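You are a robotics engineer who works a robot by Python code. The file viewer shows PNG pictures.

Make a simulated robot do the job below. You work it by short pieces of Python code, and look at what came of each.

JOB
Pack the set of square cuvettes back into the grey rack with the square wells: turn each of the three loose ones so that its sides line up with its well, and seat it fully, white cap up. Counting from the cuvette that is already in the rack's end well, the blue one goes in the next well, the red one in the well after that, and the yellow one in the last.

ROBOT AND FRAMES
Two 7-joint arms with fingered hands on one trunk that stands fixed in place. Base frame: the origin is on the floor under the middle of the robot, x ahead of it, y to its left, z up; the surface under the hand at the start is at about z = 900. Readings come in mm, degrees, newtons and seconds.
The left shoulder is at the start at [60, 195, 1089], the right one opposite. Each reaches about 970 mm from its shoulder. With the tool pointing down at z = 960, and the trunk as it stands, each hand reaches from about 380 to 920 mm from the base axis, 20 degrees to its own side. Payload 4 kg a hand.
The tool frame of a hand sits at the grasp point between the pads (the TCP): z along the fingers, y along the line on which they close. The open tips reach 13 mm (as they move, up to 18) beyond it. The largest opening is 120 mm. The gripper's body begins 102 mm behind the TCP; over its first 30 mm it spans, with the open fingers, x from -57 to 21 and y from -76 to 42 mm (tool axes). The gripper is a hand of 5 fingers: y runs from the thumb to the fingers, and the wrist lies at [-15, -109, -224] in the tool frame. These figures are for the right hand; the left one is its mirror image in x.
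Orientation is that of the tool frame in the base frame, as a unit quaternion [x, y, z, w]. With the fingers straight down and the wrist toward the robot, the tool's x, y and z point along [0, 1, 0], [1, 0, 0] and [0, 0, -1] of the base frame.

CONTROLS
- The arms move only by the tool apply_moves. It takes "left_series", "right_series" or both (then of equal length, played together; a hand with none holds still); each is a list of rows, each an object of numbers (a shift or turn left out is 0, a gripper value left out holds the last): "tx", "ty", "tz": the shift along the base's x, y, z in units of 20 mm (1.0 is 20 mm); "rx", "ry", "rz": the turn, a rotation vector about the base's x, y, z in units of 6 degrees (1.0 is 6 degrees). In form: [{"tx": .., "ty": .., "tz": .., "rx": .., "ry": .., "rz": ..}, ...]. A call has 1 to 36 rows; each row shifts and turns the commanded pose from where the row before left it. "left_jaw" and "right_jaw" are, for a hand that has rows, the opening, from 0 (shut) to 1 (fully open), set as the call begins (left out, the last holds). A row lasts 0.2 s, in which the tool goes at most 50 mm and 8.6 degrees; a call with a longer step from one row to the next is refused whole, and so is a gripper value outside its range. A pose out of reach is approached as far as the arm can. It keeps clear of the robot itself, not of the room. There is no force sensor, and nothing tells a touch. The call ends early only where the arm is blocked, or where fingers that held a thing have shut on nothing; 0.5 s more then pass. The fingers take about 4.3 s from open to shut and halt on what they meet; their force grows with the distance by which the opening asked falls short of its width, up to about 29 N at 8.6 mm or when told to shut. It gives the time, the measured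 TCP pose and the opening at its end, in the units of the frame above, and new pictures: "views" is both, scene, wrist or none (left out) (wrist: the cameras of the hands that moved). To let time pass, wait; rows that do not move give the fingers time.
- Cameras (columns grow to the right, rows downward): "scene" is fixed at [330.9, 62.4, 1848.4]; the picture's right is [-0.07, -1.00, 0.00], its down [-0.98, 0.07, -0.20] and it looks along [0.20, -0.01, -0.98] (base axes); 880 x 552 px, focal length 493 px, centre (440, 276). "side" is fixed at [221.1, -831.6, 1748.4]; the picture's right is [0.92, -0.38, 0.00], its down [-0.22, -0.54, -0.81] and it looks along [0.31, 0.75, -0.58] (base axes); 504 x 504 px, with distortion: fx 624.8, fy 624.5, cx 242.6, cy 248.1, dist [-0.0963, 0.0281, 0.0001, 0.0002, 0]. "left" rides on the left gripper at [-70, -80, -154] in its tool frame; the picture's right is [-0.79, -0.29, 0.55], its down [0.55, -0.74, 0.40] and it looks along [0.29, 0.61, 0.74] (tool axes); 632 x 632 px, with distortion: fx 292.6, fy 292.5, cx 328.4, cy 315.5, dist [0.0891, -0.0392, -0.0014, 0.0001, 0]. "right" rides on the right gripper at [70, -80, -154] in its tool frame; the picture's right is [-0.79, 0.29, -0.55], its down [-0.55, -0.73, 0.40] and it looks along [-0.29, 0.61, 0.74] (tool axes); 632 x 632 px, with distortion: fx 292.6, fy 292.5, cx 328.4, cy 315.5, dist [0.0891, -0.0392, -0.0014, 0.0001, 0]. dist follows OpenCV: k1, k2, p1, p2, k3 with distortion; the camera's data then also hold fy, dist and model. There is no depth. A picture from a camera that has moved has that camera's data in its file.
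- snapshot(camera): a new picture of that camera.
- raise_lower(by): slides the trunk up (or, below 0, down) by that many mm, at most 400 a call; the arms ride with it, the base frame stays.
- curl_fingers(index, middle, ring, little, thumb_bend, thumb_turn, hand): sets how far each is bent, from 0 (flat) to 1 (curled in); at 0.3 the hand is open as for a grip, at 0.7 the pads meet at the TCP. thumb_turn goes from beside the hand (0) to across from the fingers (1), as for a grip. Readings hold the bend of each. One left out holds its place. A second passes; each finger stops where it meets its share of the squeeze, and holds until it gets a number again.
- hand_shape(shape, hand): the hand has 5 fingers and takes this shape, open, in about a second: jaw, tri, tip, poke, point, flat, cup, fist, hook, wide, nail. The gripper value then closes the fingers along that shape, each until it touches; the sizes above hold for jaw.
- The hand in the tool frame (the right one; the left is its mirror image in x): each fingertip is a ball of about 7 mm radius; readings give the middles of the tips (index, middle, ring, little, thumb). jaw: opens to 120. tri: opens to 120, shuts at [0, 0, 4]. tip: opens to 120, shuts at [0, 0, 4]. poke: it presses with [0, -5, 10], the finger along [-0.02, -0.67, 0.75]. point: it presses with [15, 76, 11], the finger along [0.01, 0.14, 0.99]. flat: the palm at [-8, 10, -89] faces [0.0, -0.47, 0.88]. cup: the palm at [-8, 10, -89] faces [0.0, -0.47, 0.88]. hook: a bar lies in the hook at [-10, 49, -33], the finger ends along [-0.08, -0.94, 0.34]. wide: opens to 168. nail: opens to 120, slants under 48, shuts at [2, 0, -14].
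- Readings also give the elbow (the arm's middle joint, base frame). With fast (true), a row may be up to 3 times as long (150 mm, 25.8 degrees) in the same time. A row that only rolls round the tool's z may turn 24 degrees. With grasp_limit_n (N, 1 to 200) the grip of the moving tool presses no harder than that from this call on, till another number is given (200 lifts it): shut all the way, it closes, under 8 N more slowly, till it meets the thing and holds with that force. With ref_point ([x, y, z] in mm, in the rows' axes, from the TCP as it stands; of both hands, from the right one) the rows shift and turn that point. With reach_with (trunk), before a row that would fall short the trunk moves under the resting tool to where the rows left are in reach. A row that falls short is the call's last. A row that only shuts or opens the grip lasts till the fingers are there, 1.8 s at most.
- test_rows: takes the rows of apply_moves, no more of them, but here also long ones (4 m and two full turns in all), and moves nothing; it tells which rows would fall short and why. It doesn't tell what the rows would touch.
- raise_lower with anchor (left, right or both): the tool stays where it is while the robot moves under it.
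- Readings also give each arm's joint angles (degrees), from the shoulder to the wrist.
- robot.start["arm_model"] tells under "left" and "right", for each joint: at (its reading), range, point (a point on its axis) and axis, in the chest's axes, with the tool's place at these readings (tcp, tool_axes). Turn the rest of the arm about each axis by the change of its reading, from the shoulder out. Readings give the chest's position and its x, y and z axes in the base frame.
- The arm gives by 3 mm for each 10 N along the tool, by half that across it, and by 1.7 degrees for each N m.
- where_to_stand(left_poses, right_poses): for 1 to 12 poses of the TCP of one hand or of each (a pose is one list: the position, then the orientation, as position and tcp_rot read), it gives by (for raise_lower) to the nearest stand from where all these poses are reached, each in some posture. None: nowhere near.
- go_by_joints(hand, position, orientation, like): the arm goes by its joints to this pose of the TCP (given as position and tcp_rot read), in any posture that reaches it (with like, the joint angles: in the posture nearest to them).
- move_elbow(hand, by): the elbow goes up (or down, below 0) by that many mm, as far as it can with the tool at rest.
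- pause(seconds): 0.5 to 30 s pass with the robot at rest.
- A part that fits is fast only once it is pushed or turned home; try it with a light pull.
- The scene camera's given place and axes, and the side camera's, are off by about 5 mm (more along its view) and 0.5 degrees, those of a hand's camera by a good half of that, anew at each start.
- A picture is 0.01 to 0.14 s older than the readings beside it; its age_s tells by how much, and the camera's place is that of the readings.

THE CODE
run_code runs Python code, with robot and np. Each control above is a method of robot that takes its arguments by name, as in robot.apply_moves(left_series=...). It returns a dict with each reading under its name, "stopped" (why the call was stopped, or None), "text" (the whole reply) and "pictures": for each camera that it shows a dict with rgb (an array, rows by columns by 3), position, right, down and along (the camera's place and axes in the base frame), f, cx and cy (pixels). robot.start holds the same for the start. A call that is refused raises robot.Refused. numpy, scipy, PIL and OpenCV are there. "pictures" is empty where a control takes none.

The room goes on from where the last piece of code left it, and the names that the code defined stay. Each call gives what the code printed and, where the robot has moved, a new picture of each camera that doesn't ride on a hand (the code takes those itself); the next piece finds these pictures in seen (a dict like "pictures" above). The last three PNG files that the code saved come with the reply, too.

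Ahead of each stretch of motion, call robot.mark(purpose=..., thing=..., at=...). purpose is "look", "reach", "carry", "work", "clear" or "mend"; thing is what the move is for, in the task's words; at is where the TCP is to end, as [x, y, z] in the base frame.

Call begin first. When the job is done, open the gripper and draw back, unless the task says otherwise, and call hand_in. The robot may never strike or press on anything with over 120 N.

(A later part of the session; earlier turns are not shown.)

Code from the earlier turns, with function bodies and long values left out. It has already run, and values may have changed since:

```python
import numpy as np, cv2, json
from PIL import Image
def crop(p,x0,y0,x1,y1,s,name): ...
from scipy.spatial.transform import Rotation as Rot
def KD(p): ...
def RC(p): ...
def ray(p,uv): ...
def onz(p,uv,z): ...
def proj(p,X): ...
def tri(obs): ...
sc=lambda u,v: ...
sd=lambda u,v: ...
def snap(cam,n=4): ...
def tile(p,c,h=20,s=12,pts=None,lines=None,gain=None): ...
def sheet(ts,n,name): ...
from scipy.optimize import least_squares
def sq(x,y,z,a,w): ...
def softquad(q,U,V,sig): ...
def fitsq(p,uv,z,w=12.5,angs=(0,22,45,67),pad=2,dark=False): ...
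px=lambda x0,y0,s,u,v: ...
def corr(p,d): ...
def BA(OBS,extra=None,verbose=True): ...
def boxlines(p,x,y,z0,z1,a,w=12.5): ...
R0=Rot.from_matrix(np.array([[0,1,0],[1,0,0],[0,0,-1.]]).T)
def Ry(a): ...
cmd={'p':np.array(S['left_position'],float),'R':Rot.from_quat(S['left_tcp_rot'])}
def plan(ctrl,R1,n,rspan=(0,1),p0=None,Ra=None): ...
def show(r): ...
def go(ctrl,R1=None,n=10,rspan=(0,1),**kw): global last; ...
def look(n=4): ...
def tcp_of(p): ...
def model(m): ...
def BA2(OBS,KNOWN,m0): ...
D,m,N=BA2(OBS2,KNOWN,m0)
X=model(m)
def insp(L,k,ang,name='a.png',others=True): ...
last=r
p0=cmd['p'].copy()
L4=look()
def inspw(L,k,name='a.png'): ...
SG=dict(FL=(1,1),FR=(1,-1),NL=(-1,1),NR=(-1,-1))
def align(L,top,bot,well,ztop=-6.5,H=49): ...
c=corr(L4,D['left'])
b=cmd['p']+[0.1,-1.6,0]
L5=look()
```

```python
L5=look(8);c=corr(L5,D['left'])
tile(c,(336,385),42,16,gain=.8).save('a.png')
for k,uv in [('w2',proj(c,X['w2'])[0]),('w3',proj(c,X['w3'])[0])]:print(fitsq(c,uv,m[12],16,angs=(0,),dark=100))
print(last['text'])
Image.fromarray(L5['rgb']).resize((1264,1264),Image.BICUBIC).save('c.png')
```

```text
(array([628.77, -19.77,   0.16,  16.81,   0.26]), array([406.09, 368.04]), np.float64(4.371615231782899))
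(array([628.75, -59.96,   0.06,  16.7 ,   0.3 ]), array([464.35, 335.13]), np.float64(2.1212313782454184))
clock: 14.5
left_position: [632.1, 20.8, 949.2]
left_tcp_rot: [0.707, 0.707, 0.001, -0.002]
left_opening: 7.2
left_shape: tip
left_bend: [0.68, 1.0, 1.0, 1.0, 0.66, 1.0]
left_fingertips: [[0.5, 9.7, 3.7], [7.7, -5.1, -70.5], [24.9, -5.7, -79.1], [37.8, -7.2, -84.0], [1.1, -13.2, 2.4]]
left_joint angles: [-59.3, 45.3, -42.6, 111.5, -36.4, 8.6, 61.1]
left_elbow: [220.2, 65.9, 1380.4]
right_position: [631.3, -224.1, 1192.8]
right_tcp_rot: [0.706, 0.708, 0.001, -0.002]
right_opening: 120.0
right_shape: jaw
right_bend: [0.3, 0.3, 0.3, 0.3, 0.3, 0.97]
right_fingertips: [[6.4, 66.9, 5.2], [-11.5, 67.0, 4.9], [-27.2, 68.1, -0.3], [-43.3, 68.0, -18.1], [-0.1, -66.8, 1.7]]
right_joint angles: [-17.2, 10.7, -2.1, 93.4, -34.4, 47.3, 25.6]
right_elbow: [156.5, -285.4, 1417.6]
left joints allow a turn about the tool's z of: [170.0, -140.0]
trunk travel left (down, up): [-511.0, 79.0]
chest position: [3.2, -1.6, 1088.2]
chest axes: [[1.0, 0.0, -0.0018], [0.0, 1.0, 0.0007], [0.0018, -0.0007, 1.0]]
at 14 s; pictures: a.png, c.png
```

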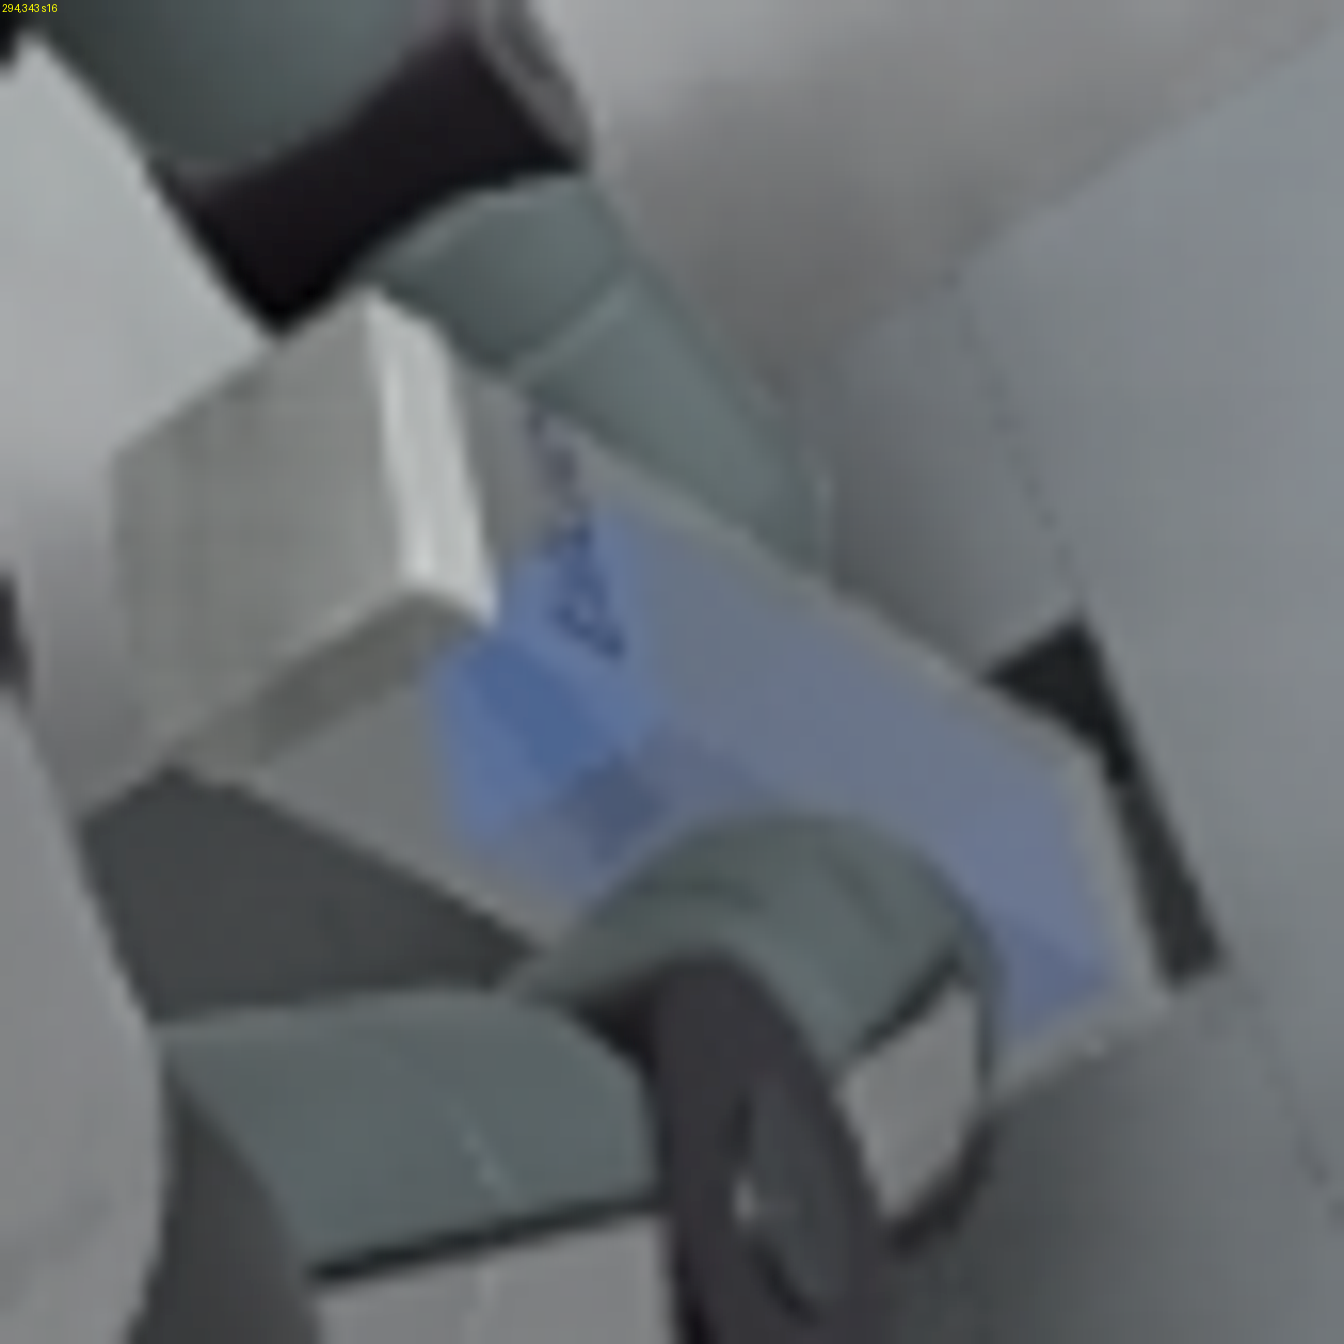

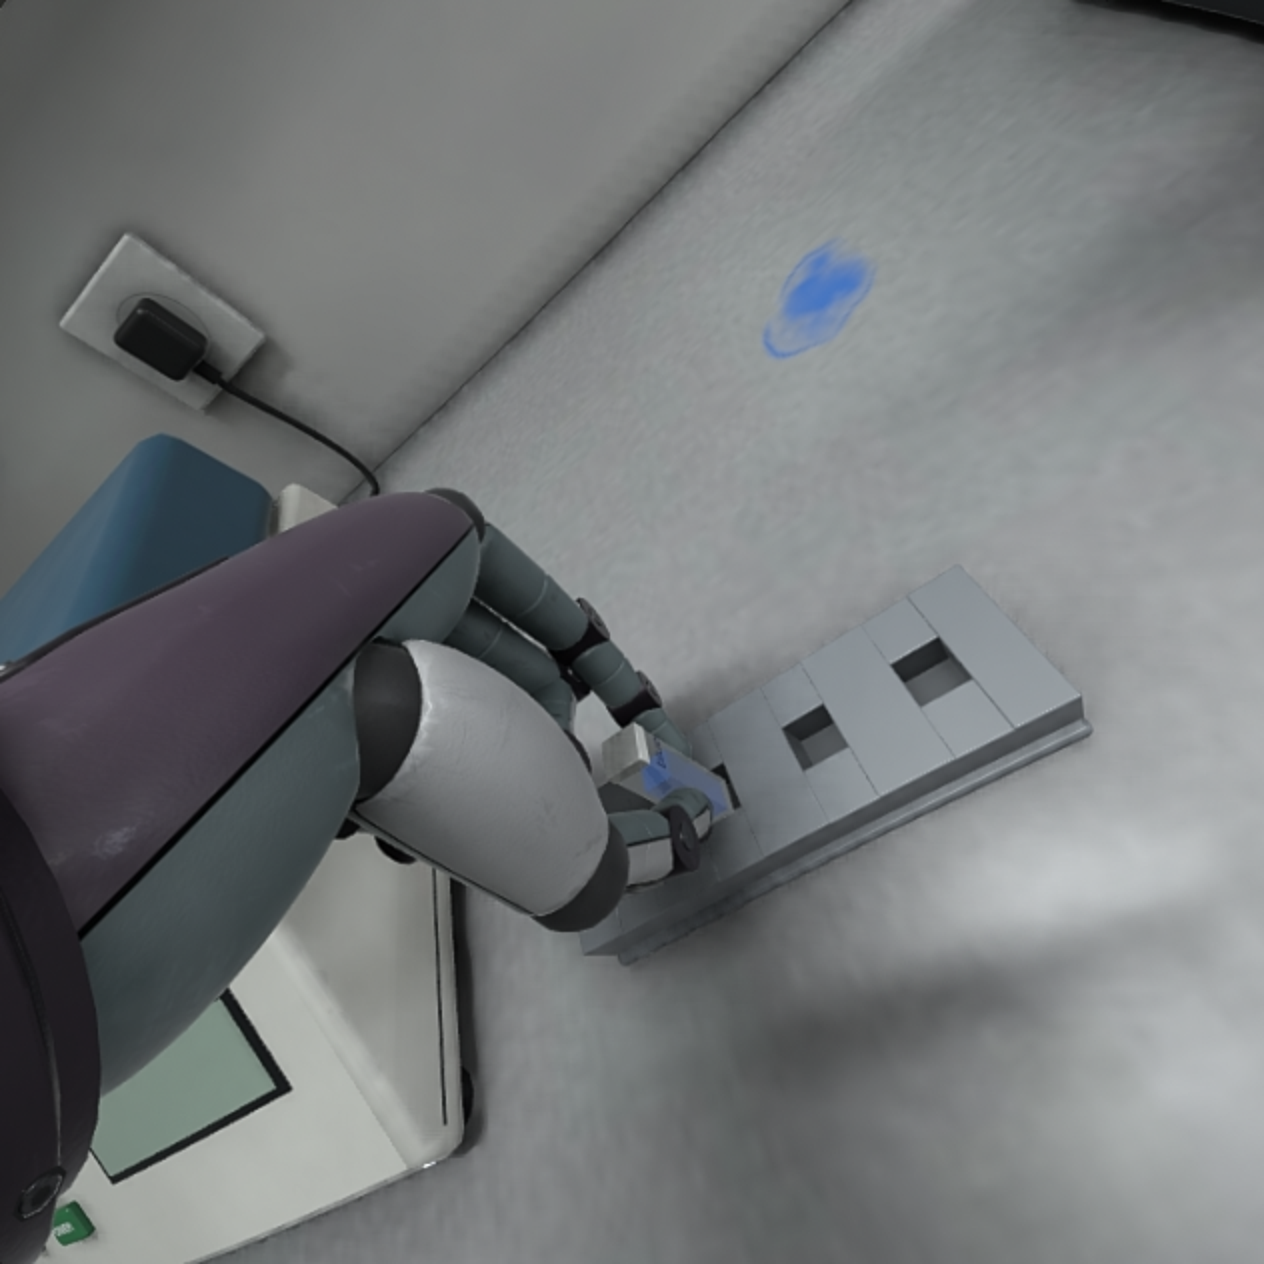

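```python
def fitcuv(L,top,bot,fr,zprior,zs=.3,H=49):
    c=corr(L,D['left']);T,R=tcp_of(L);f=lambda q:np.array(px(*fr,*q))
    def pts(t,top=top,bot=bot):
        Rm=Rot.from_rotvec(np.radians(t[3:6]))
        return [t[:3]+Rm.apply([SG[k][0]*t[6]/2,SG[k][1]*t[6]/2,0]) for k in top]+[t[:3]+Rm.apply([SG[k][0]*t[7]/2,SG[k][1]*t[7]/2,-H]) for k in bot]
    uv=np.array([f(q) for q in list(top.values())+list(bot.values())])
    s=least_squares(lambda t:np.r_[(proj(c,pts(t))-uv).ravel()/.4,(t[2]-zprior)/zs,(t[6:8]-[12.9,12.5])/.15],np.r_[T[:2],zprior,0,0,0,12.5,12.5])
    t=s.x;B=t[:3]+Rot.from_rotvec(np.radians(t[3:6])).apply([0,0,-H]);print('top',t[:3],'rot',t[3:6],'w',t[6:],'bottom',B,'cost',round(s.cost,1),'tcp',T)
    print('  foot',dict(zip(SG,pts(t,[],SG))))
    return t,B
for z in [969,971,973]:
    t,B=fitcuv(L5,dict(FL=(108,462),FR=(368,283),NR=(412,585),NL=(140,752)),dict(FR=(1098,750),NR=(1178,1003)),(294,343,16),z)
print([onz(c,px(294,343,16,*q),m[12]) for q in [(1082,610),(1228,963)]])
```

```text
top [634.89  23.71 969.03] rot [-3.38  9.81 -2.08] w [12.98 12.46] bottom [626.49  20.99 920.83] cost 1.9 tcp [631.74  19.98 948.03]
  foot {'FL': array([632.82,  26.95, 919.39]), 'FR': array([632.43,  14.51, 920.16]), 'NL': array([620.54,  27.46, 921.5 ]), 'NR': array([620.16,  15.03, 922.27])}
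top [633.71  22.62 970.96] rot [-2.91  9.33 -2.07] w [12.9  12.44] bottom [625.73  20.29 922.68] cost 2.0 tcp [631.74  19.98 948.03]
  foot {'FL': array([632.06,  26.25, 921.34]), 'FR': array([631.67,  13.83, 922.01]), 'NL': array([619.8 ,  26.74, 923.34]), 'NR': array([619.4 ,  14.33, 924.01])}
top [632.54  21.54 972.9 ] rot [-2.45  8.84 -2.05] w [12.8  12.41] bottom [624.97  19.59 924.53] cost 3.5 tcp [631.74  19.98 948.03]
  foot {'FL': array([631.3 ,  25.54, 923.3 ]), 'FR': array([630.9 ,  13.15, 923.86]), 'NL': array([619.05,  26.03, 925.19]), 'NR': array([618.65,  13.63, 925.76])}
[array([637.05,  11.98, 922.66]), array([620.53,  12.01, 922.66])]
at 14 s; pictures: none, as the robot has not moved
```

```python
robot.mark(purpose='mend',thing='blue cuvette',at=[632,19.5,953])
r=go([cmd['p']+[0.5,0,7]],n=4)
L6=look(8);c=corr(L6,D['left']);print(tcp_of(L6)[0])
tile(c,(336,385),42,16,gain=.8).save('a.png')
def wells(L,ks=('w2','w3')):
    c=corr(L,D['left']);o={}
    for k in ks:
        o[k]=fitsq(c,proj(c,X[k])[0],m[12],16,angs=(0,),dark=100,pad=4)[0]
    print(o);return o
wells(L6)
q=corr(snap('side',3),D['side']);tile(q,proj(q,X['w1']+[0,0,25])[0],25,16).save('b.png')
```

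```text
t 15.5 stopped None pos [632.8, 19.6, 954.0] rot [0.24 0.08 0.  ] open 6.5 
 tips [[0.2, 8.3, 4.9], [7.7, -5.1, -70.5], [24.9, -5.7, -79.1], [37.8, -7.2, -84.0], [1.1, -13.2, 2.4]] bend [0.69, 1.0, 1.0, 1.0, 0.66, 1.0] 
 q [-59.1, 44.7, -42.1, 111.1, -36.5, 9.6, 60.7] elbow [218.1, 71.1, 1379.7] cmd [632.6  18.9 953. ]
[633.21  19.88 952.73]
{'w2': array([629.57, -19.08,  -0.03,  16.75,   0.26]), 'w3': array([629.57, -59.19,   0.06,  16.68,   0.32])}
at 16 s; pictures: scene, side, a.png, b.png
```

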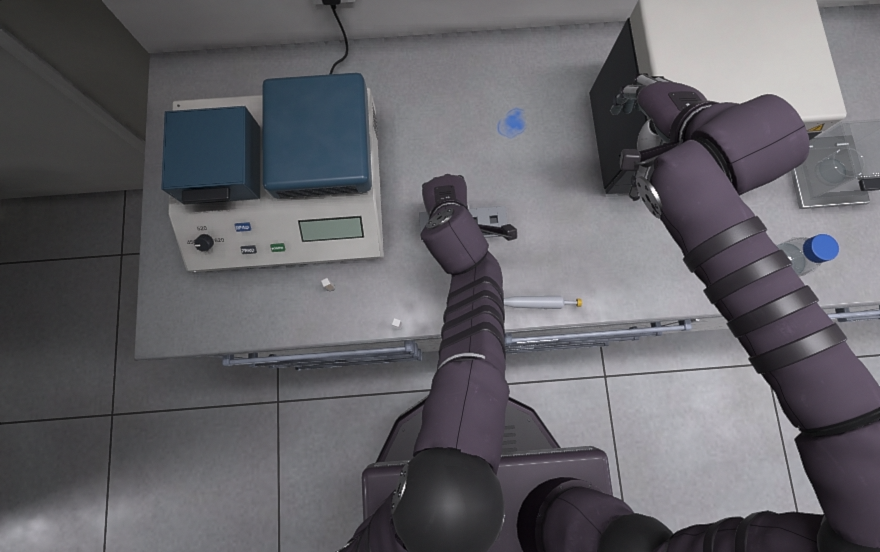

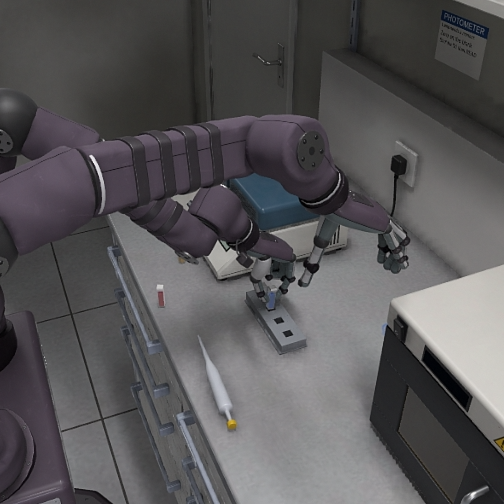

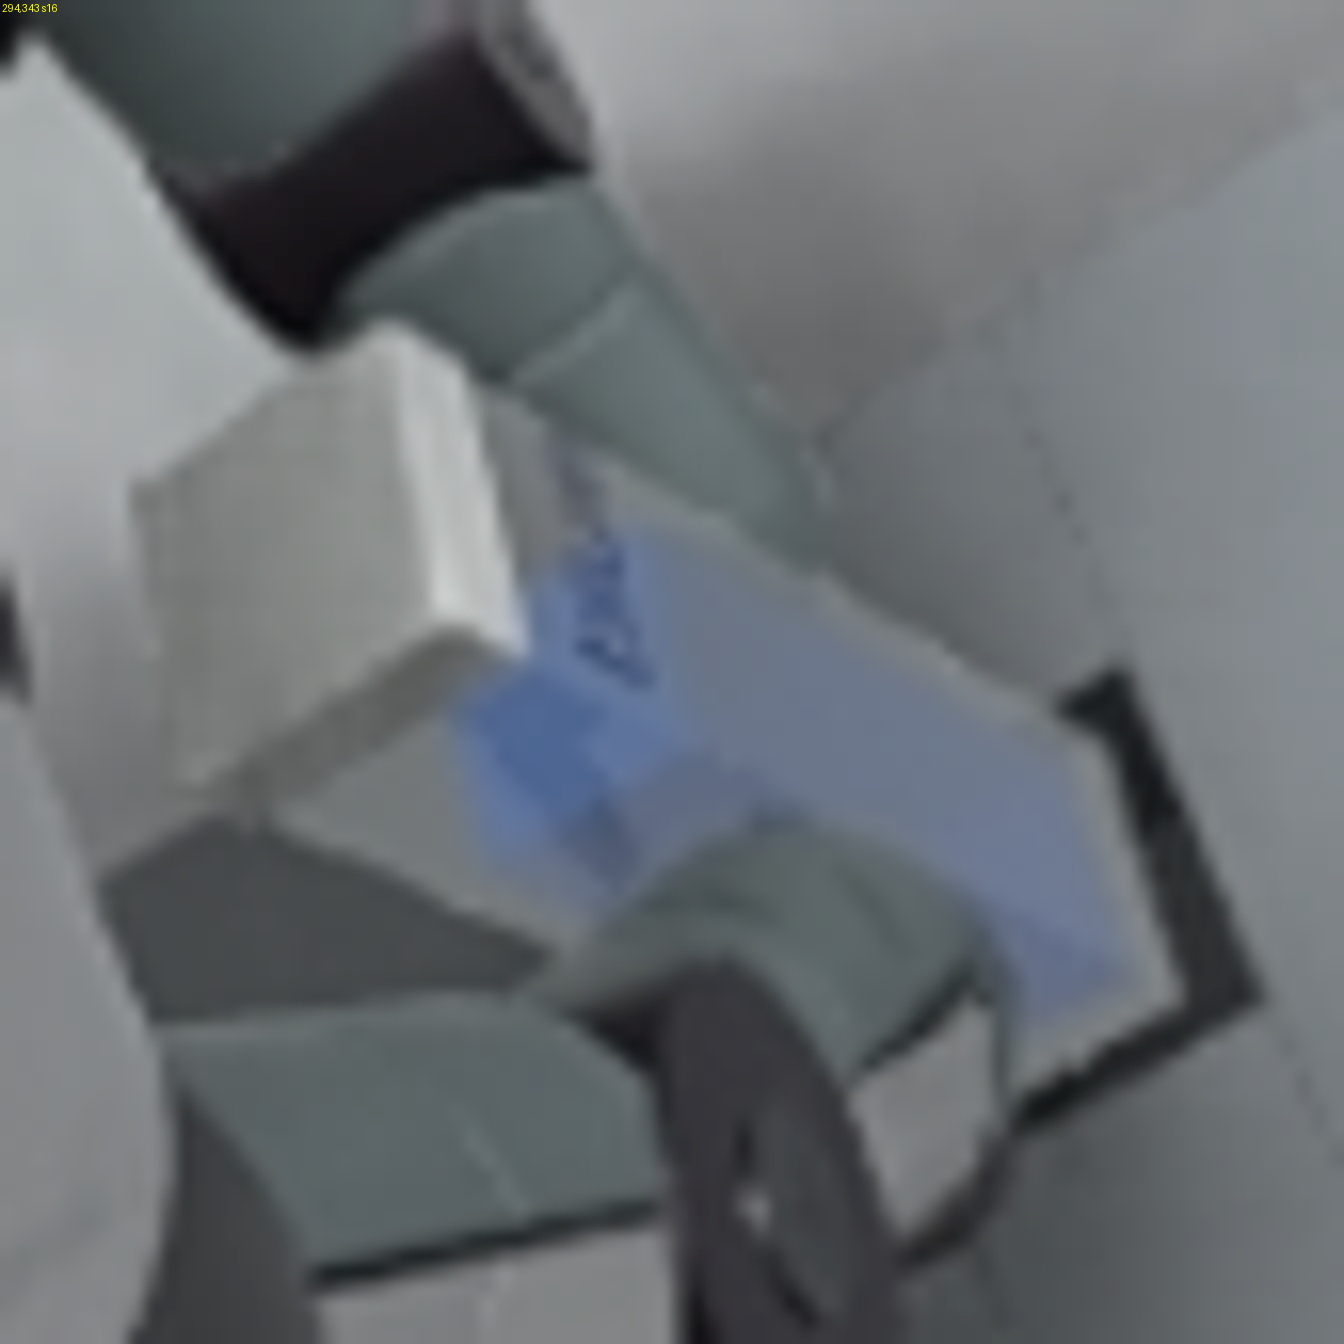

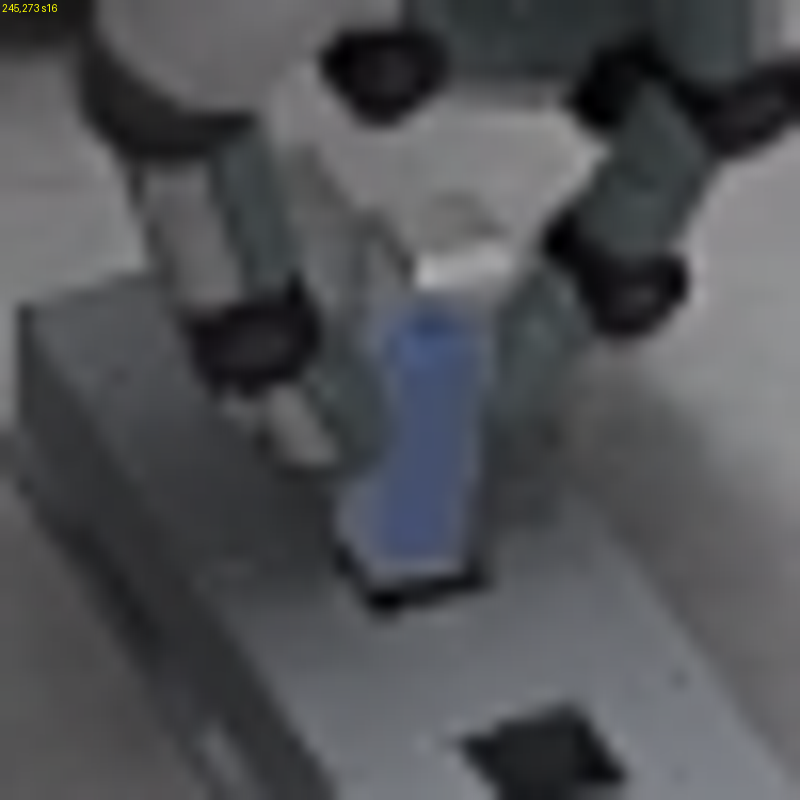

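```python
for z in [972,973,974]:
    t,B=fitcuv(L6,dict(FL=(128,492),FR=(388,318),NR=(445,628),NL=(178,800)),dict(FR=(1100,738),NR=(1188,1005)),(294,343,16),z)
print([onz(c,px(294,343,16,*q),m[12]) for q in [(1122,657),(1270,1000)]])
```

```text
top [635.32  23.85 972.08] rot [-3.01  7.53 -1.92] w [13.03 12.53] bottom [628.87  21.39 923.57] cost 2.2 tcp [633.21  19.88 952.73]
  foot {'FL': array([635.26,  27.41, 922.41]), 'FR': array([634.89,  14.91, 923.09]), 'NL': array([622.85,  27.88, 924.04]), 'NR': array([622.47,  15.37, 924.72])}
top [634.75  23.3  973.05] rot [-2.78  7.31 -1.91] w [12.99 12.52] bottom [628.48  21.03 924.5 ] cost 1.5 tcp [633.21  19.88 952.73]
  foot {'FL': array([634.88,  27.06, 923.4 ]), 'FR': array([634.5 ,  14.56, 924.03]), 'NL': array([622.46,  27.51, 924.98]), 'NR': array([622.09,  15.01, 925.61])}
top [634.17  22.76 974.02] rot [-2.56  7.09 -1.9 ] w [12.94 12.51] bottom [628.1   20.68 925.44] cost 1.1 tcp [633.21  19.88 952.73]
  foot {'FL': array([634.49,  26.7 , 924.38]), 'FR': array([634.11,  14.21, 924.96]), 'NL': array([622.08,  27.15, 925.92]), 'NR': array([621.71,  14.66, 926.5 ])}
[array([637.89,  12.77, 922.66]), array([621.58,  12.57, 922.66])]
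at 16 s; pictures: none, as the robot has not moved
```

```python
T6=tcp_of(L6)[0];off=np.array([628.3,20.85,925.])-T6
dR=Rot.from_rotvec(np.radians([2.7,-7.2,1.9]))
dp=off-dR.apply(off)+[1.4,0,0.5];print(dp)
robot.mark(purpose='mend',thing='blue cuvette',at=list(map(float,cmd['p']+dp)))
r=go([cmd['p']+dp/2+[0,0,2],cmd['p']+dp],dR*cmd['R'],n=7)
L7=look(8);c=corr(L7,D['left']);print(tcp_of(L7)[0])
tile(c,(336,385),42,16,gain=.8).save('a.png');wells(L7)
q=corr(snap('side',3),D['side']);tile(q,proj(q,X['w1']+[0,0,25])[0],25,16).save('b.png')
```

```text
[-2.06 -1.21  0.83]
t 18.2 stopped None pos [629.3, 19.2, 953.1] rot [ 2.68 -7.22  2.03] open 5.7 
 tips [[0.0, 8.6, 5.0], [7.7, -5.1, -70.5], [24.9, -5.7, -79.1], [37.8, -7.2, -84.0], [0.2, -13.8, 3.4]] bend [0.68, 1.0, 1.0, 1.0, 0.66, 1.0] 
 q [-72.5, 56.1, -57.0, 115.7, -31.0, -0.7, 66.3] elbow [181.3, -9.1, 1352.5] cmd [630.54  17.69 953.83]
[630.11  17.93 954.31]
{'w2': array([629.81, -19.9 ,   0.01,  16.97,   0.2 ]), 'w3': array([629.8 , -60.36,  -0.06,  16.82,   0.3 ])}
at 18 s; pictures: scene, side, a.png, b.png
```

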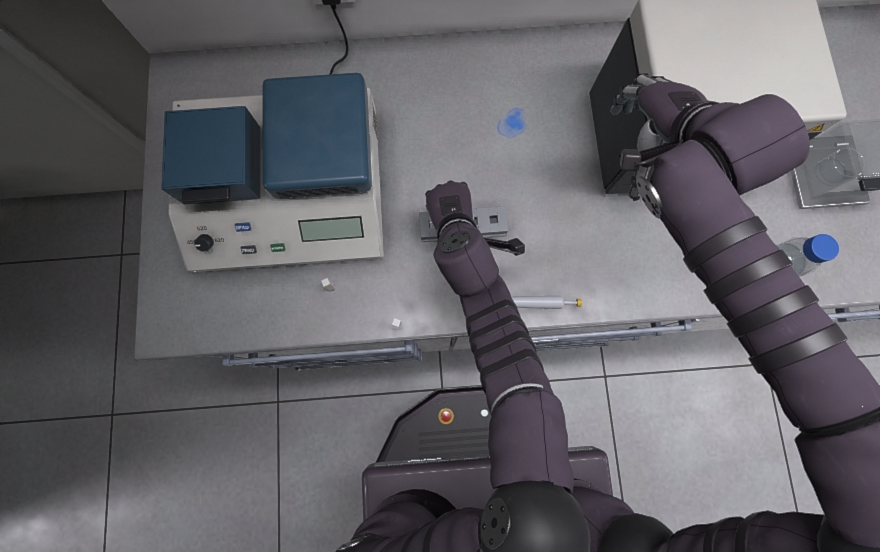

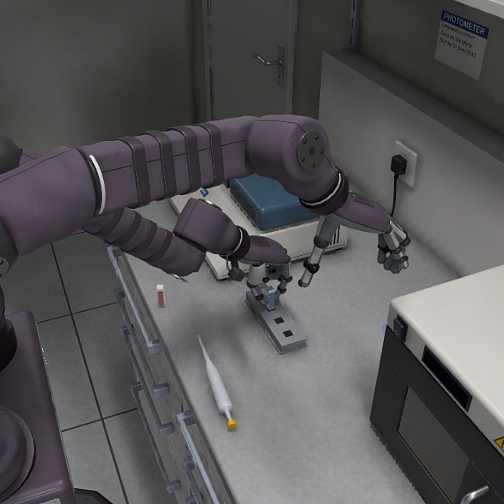

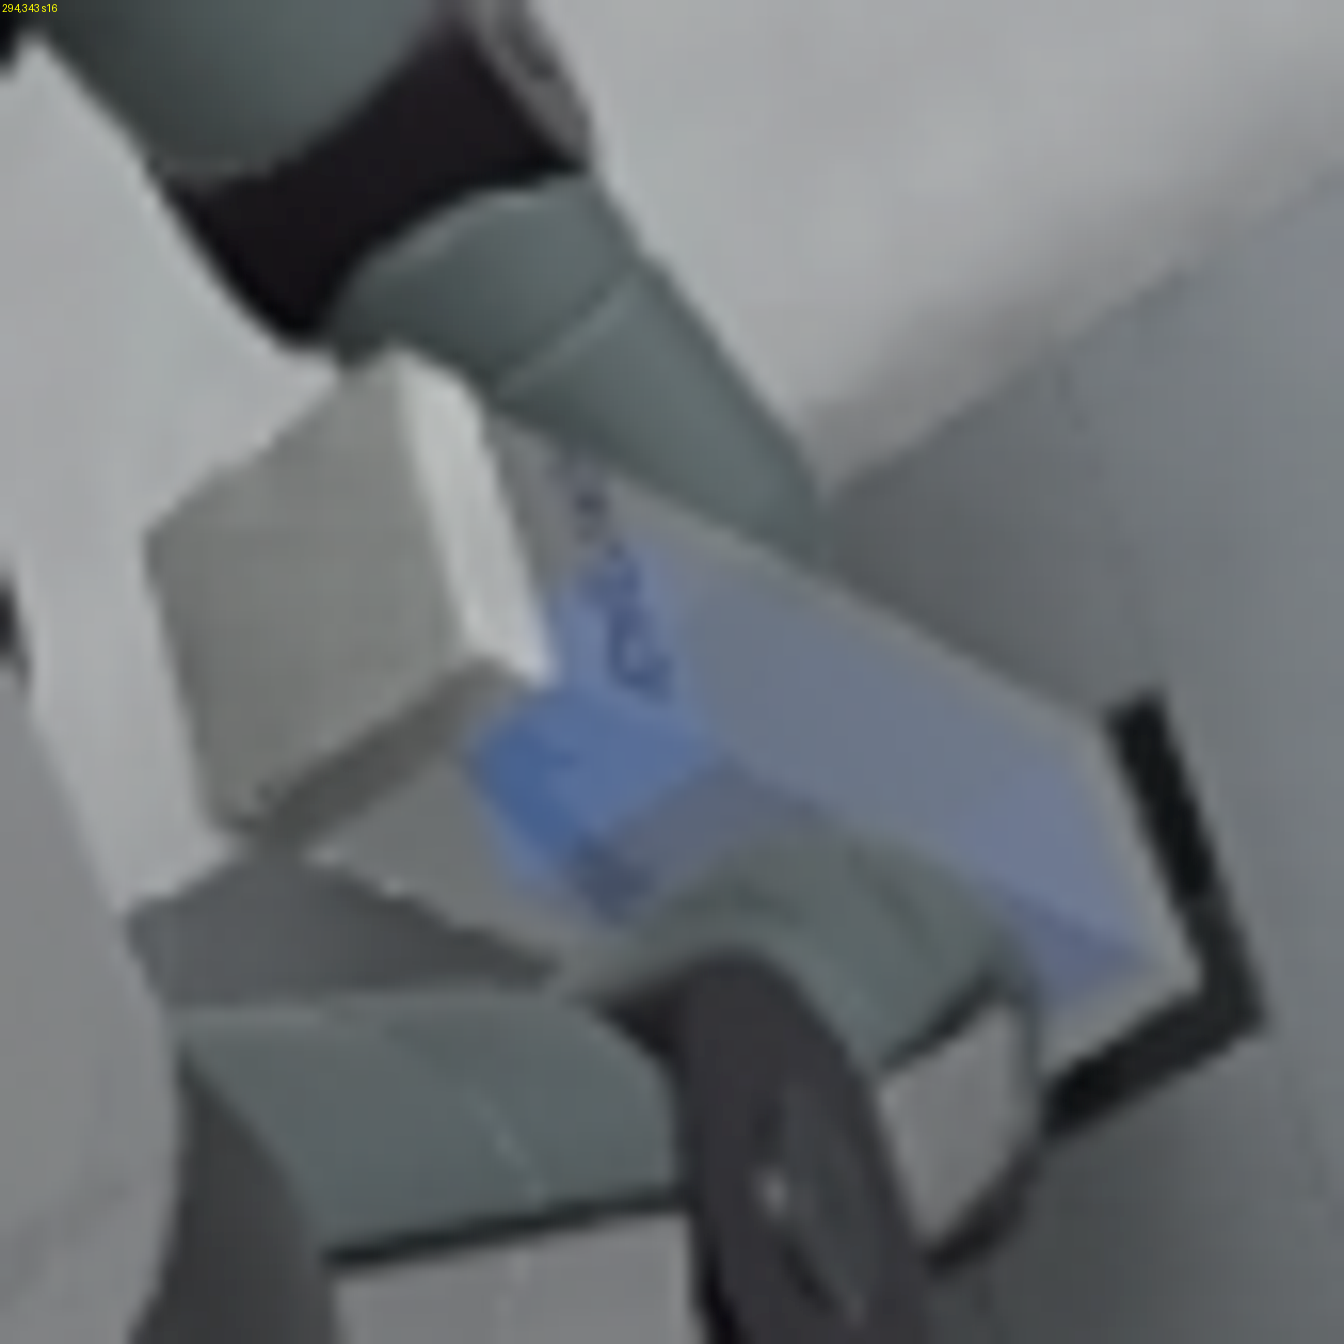

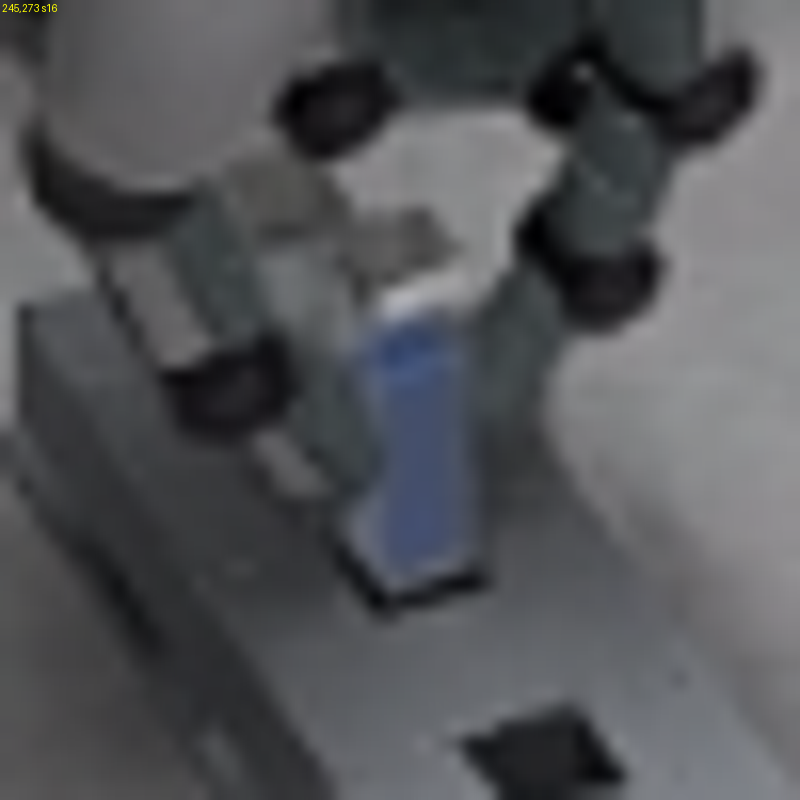

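```python
for z in [973,974.5,976]:
    t,B=fitcuv(L7,dict(FL=(140,535),FR=(392,345),NR=(472,657),NL=(205,828)),dict(FR=(1102,718),NR=(1203,983)),(294,343,16),z)
print([onz(c,px(294,343,16,*q),z) for z in [922.66,924] for q in [(1158,682),(1270,1025)]])
```

```text
top [628.61  21.14 973.06] rot [-0.94 -1.96  1.95] w [12.97 12.54] bottom [630.31  20.36 924.09] cost 2.3 tcp [630.11  17.93 954.31]
  foot {'FL': array([636.36,  26.85, 924.2 ]), 'FR': array([636.78,  14.31, 924.41]), 'NL': array([623.83,  26.42, 923.77]), 'NR': array([624.25,  13.88, 923.99])}
top [627.51  20.13 974.51] rot [-0.57 -2.3   1.99] w [12.89 12.52] bottom [629.48  19.68 925.55] cost 1.7 tcp [630.11  17.93 954.31]
  foot {'FL': array([635.52,  26.16, 925.73]), 'FR': array([635.95,  13.64, 925.86]), 'NL': array([623.01,  25.72, 925.23]), 'NR': array([623.45,  13.2 , 925.36])}
top [626.4   19.12 975.95] rot [-0.2  -2.63  2.04] w [12.82 12.5 ] bottom [628.66  18.99 927.  ] cost 2.1 tcp [630.11  17.93 954.31]
  foot {'FL': array([634.68,  25.46, 927.26]), 'FR': array([635.12,  12.97, 927.32]), 'NL': array([622.2 ,  25.02, 926.69]), 'NR': array([622.64,  12.52, 926.74])}
[array([638.17,  12.07, 922.66]), array([621.72,  12.06, 922.66]), array([637.36,  11.47, 924.  ]), array([621.04,  11.46, 924.  ])]
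at 18 s; pictures: none, as the robot has not moved
```

```python
robot.mark(purpose='carry',thing='blue cuvette',at=[630,18.5,939])
r=go([cmd['p']+[0,0,-6.5]],n=5)
L8=look(6);c=corr(L8,D['left']);print(tcp_of(L8)[0])
tile(c,(336,385),42,16,gain=.8).save('a.png');wells(L8)
q=corr(snap('side',3),D['side']);tile(q,proj(q,X['w1']+[0,0,25])[0],25,16).save('b.png')
```

```text
t 19.5 stopped None pos [631.0, 18.5, 948.1] rot [ 2.68 -7.22  1.86] open 5.7 
 tips [[0.0, 8.6, 5.0], [7.7, -5.1, -70.5], [24.9, -5.7, -79.1], [37.8, -7.2, -84.0], [0.2, -13.8, 3.4]] bend [0.68, 1.0, 1.0, 1.0, 0.66, 1.0] 
 q [-72.4, 57.0, -57.0, 115.8, -30.5, -1.4, 66.5] elbow [184.2, -9.4, 1349.2] cmd [630.54  17.69 947.33]
[629.84  17.33 949.26]
{'w2': array([629.37, -19.87,  -0.15,  16.92,   0.18]), 'w3': array([629.36, -60.32,  -0.01,  16.81,   0.3 ])}
at 19 s; pictures: scene, side, a.png, b.png
```

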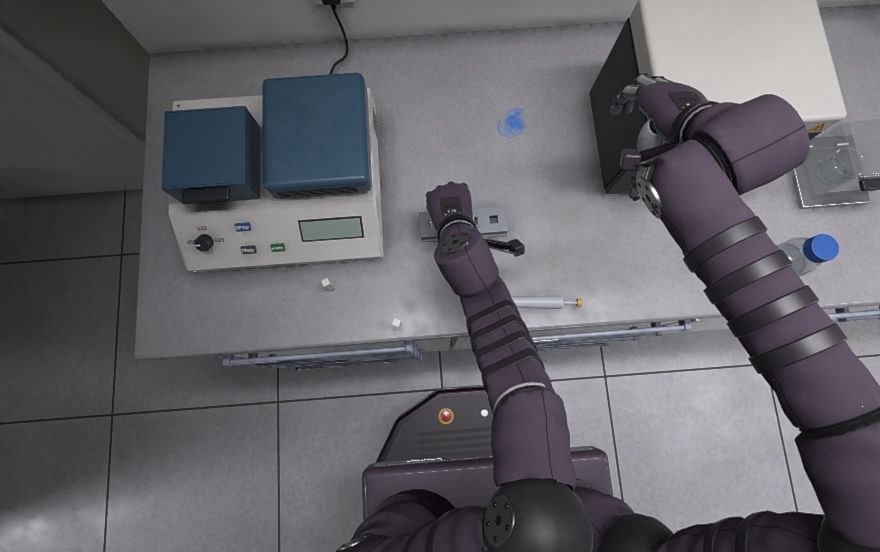

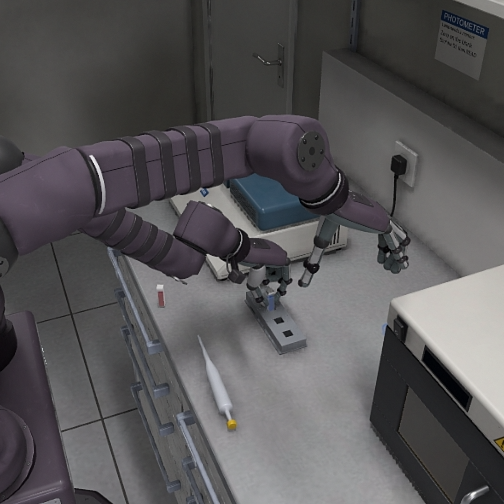

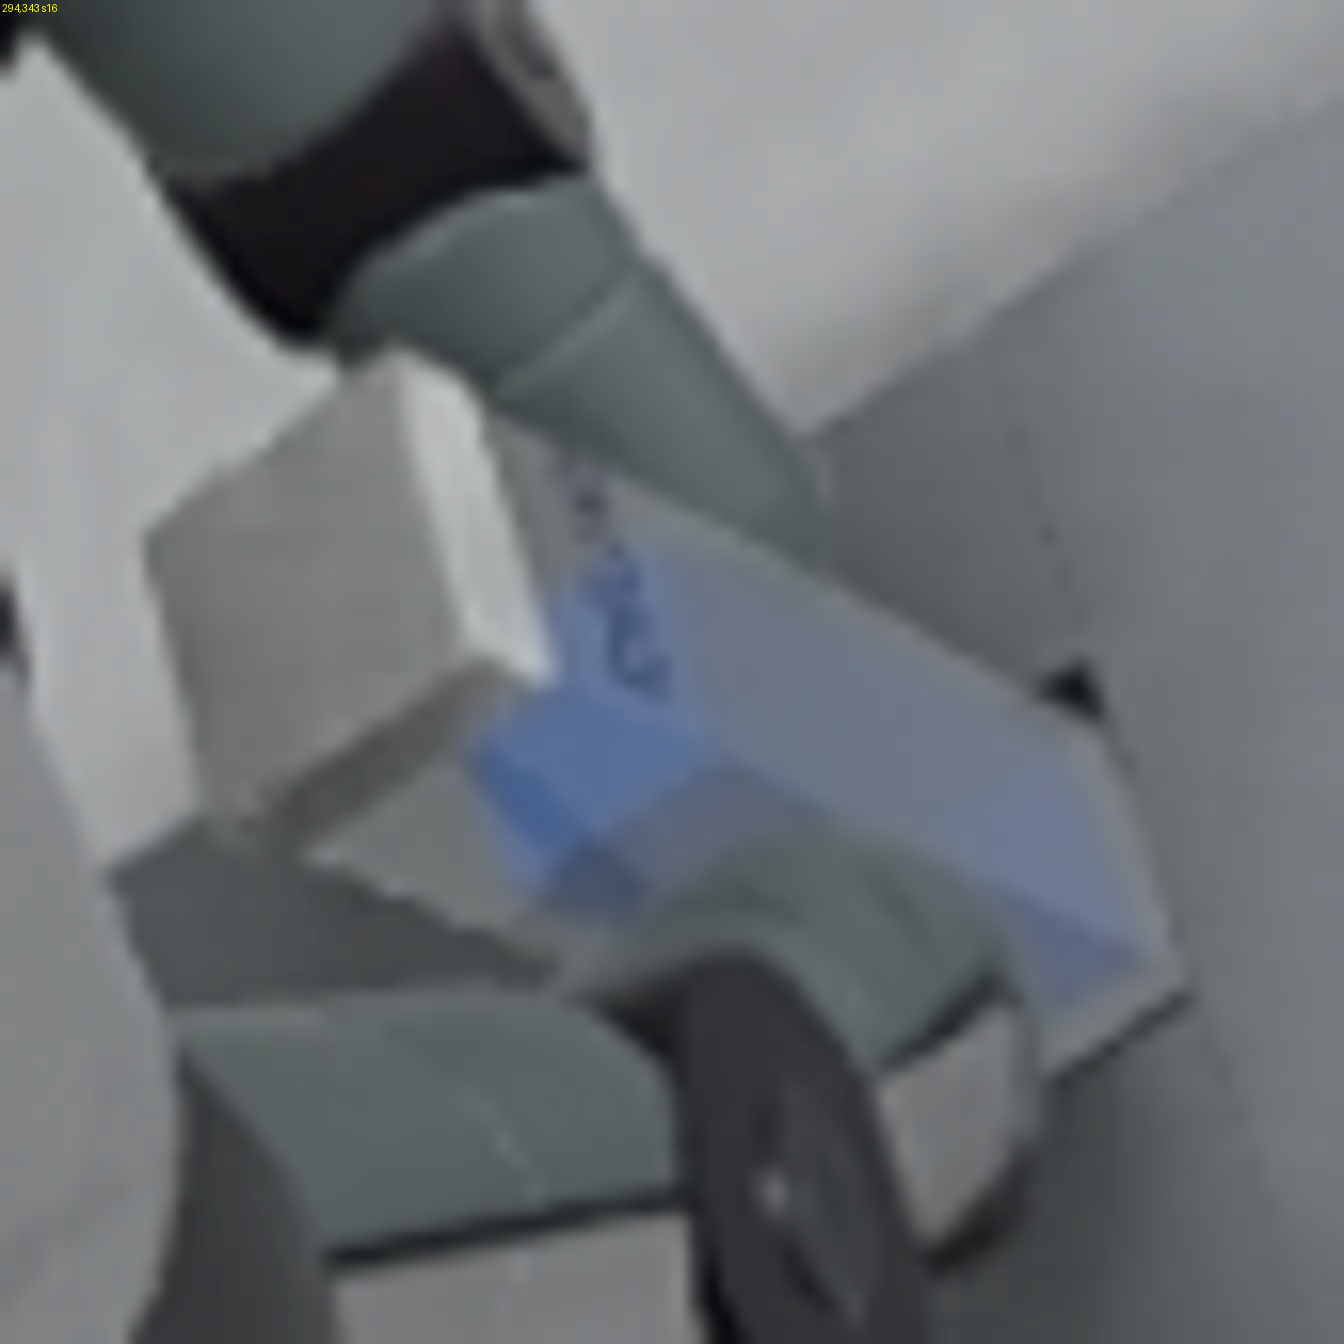

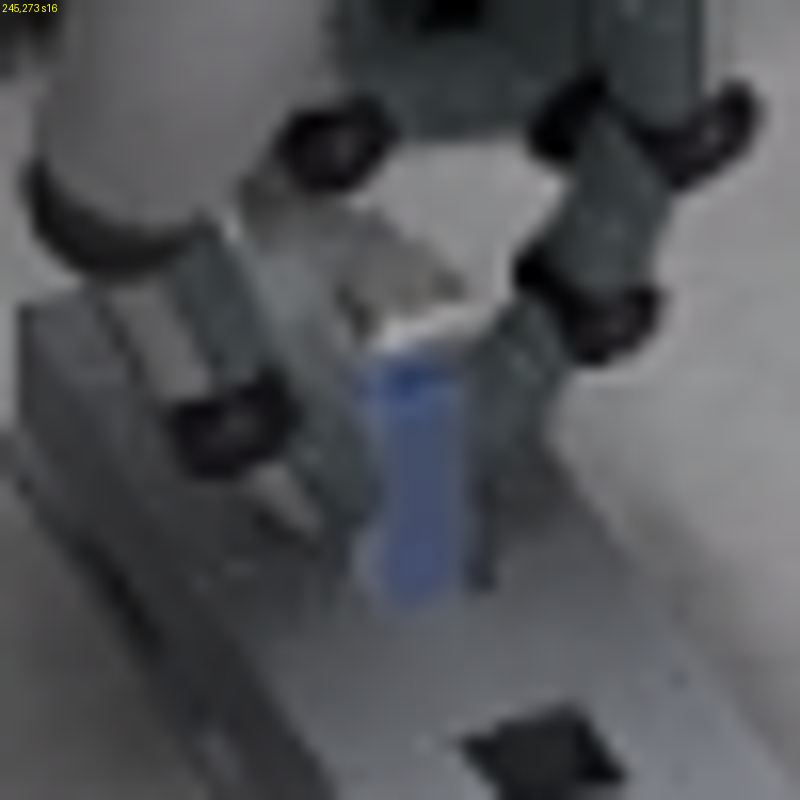

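```python
r=go([cmd['p']+[0.6,0.2,-9]],Rot.from_rotvec(np.radians([0,2.3,-1.9]))*cmd['R'],n=5)
robot.mark(purpose='clear',thing='blue cuvette',at=[631,18.5,1000])
r=robot.apply_moves(left_series=[{}],left_jaw=0.27);last=r;show(r)
L9=look(6);c=corr(L9,D['left']);print(tcp_of(L9)[0])
tile(c,(336,385),42,16,gain=.8).save('a.png');wells(L9)
q=corr(snap('side',3),D['side']);tile(q,proj(q,X['w1']+[0,0,25])[0],25,16).save('b.png')
```

```text
t 20.8 stopped None pos [631.6, 19.1, 940.5] rot [ 2.43 -5.03  0.  ] open 5.7 
 tips [[0.0, 8.6, 5.0], [7.7, -5.1, -70.5], [24.9, -5.7, -79.1], [37.8, -7.2, -84.0], [0.2, -13.8, 3.4]] bend [0.68, 1.0, 1.0, 1.0, 0.66, 1.0] 
 q [-68.7, 54.5, -53.4, 114.8, -33.0, -0.4, 64.6] elbow [198.7, 6.7, 1352.6] cmd [631.14  17.89 938.33]
t 22.2 stopped None pos [631.6, 19.0, 940.6] rot [ 2.51 -4.95  0.  ] open 30.8 
 tips [[-0.1, 22.5, 5.0], [8.1, -8.2, -56.3], [23.5, -10.9, -65.9], [36.6, -9.5, -74.5], [0.6, -23.5, 4.6]] bend [0.59, 0.93, 0.95, 0.96, 0.59, 1.0] 
 q [-68.6, 54.4, -53.3, 114.8, -33.1, -0.3, 64.5] elbow [197.2, 8.6, 1355.5] cmd [631.14  17.89 938.33]
[630.86  17.38 940.36]
{'w2': array([629.11, -20.73,   0.07,  16.87,   0.19]), 'w3': array([629.1 , -61.15,   0.03,  16.78,   0.3 ])}
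at 22 s; pictures: scene, side, a.png, b.png
```

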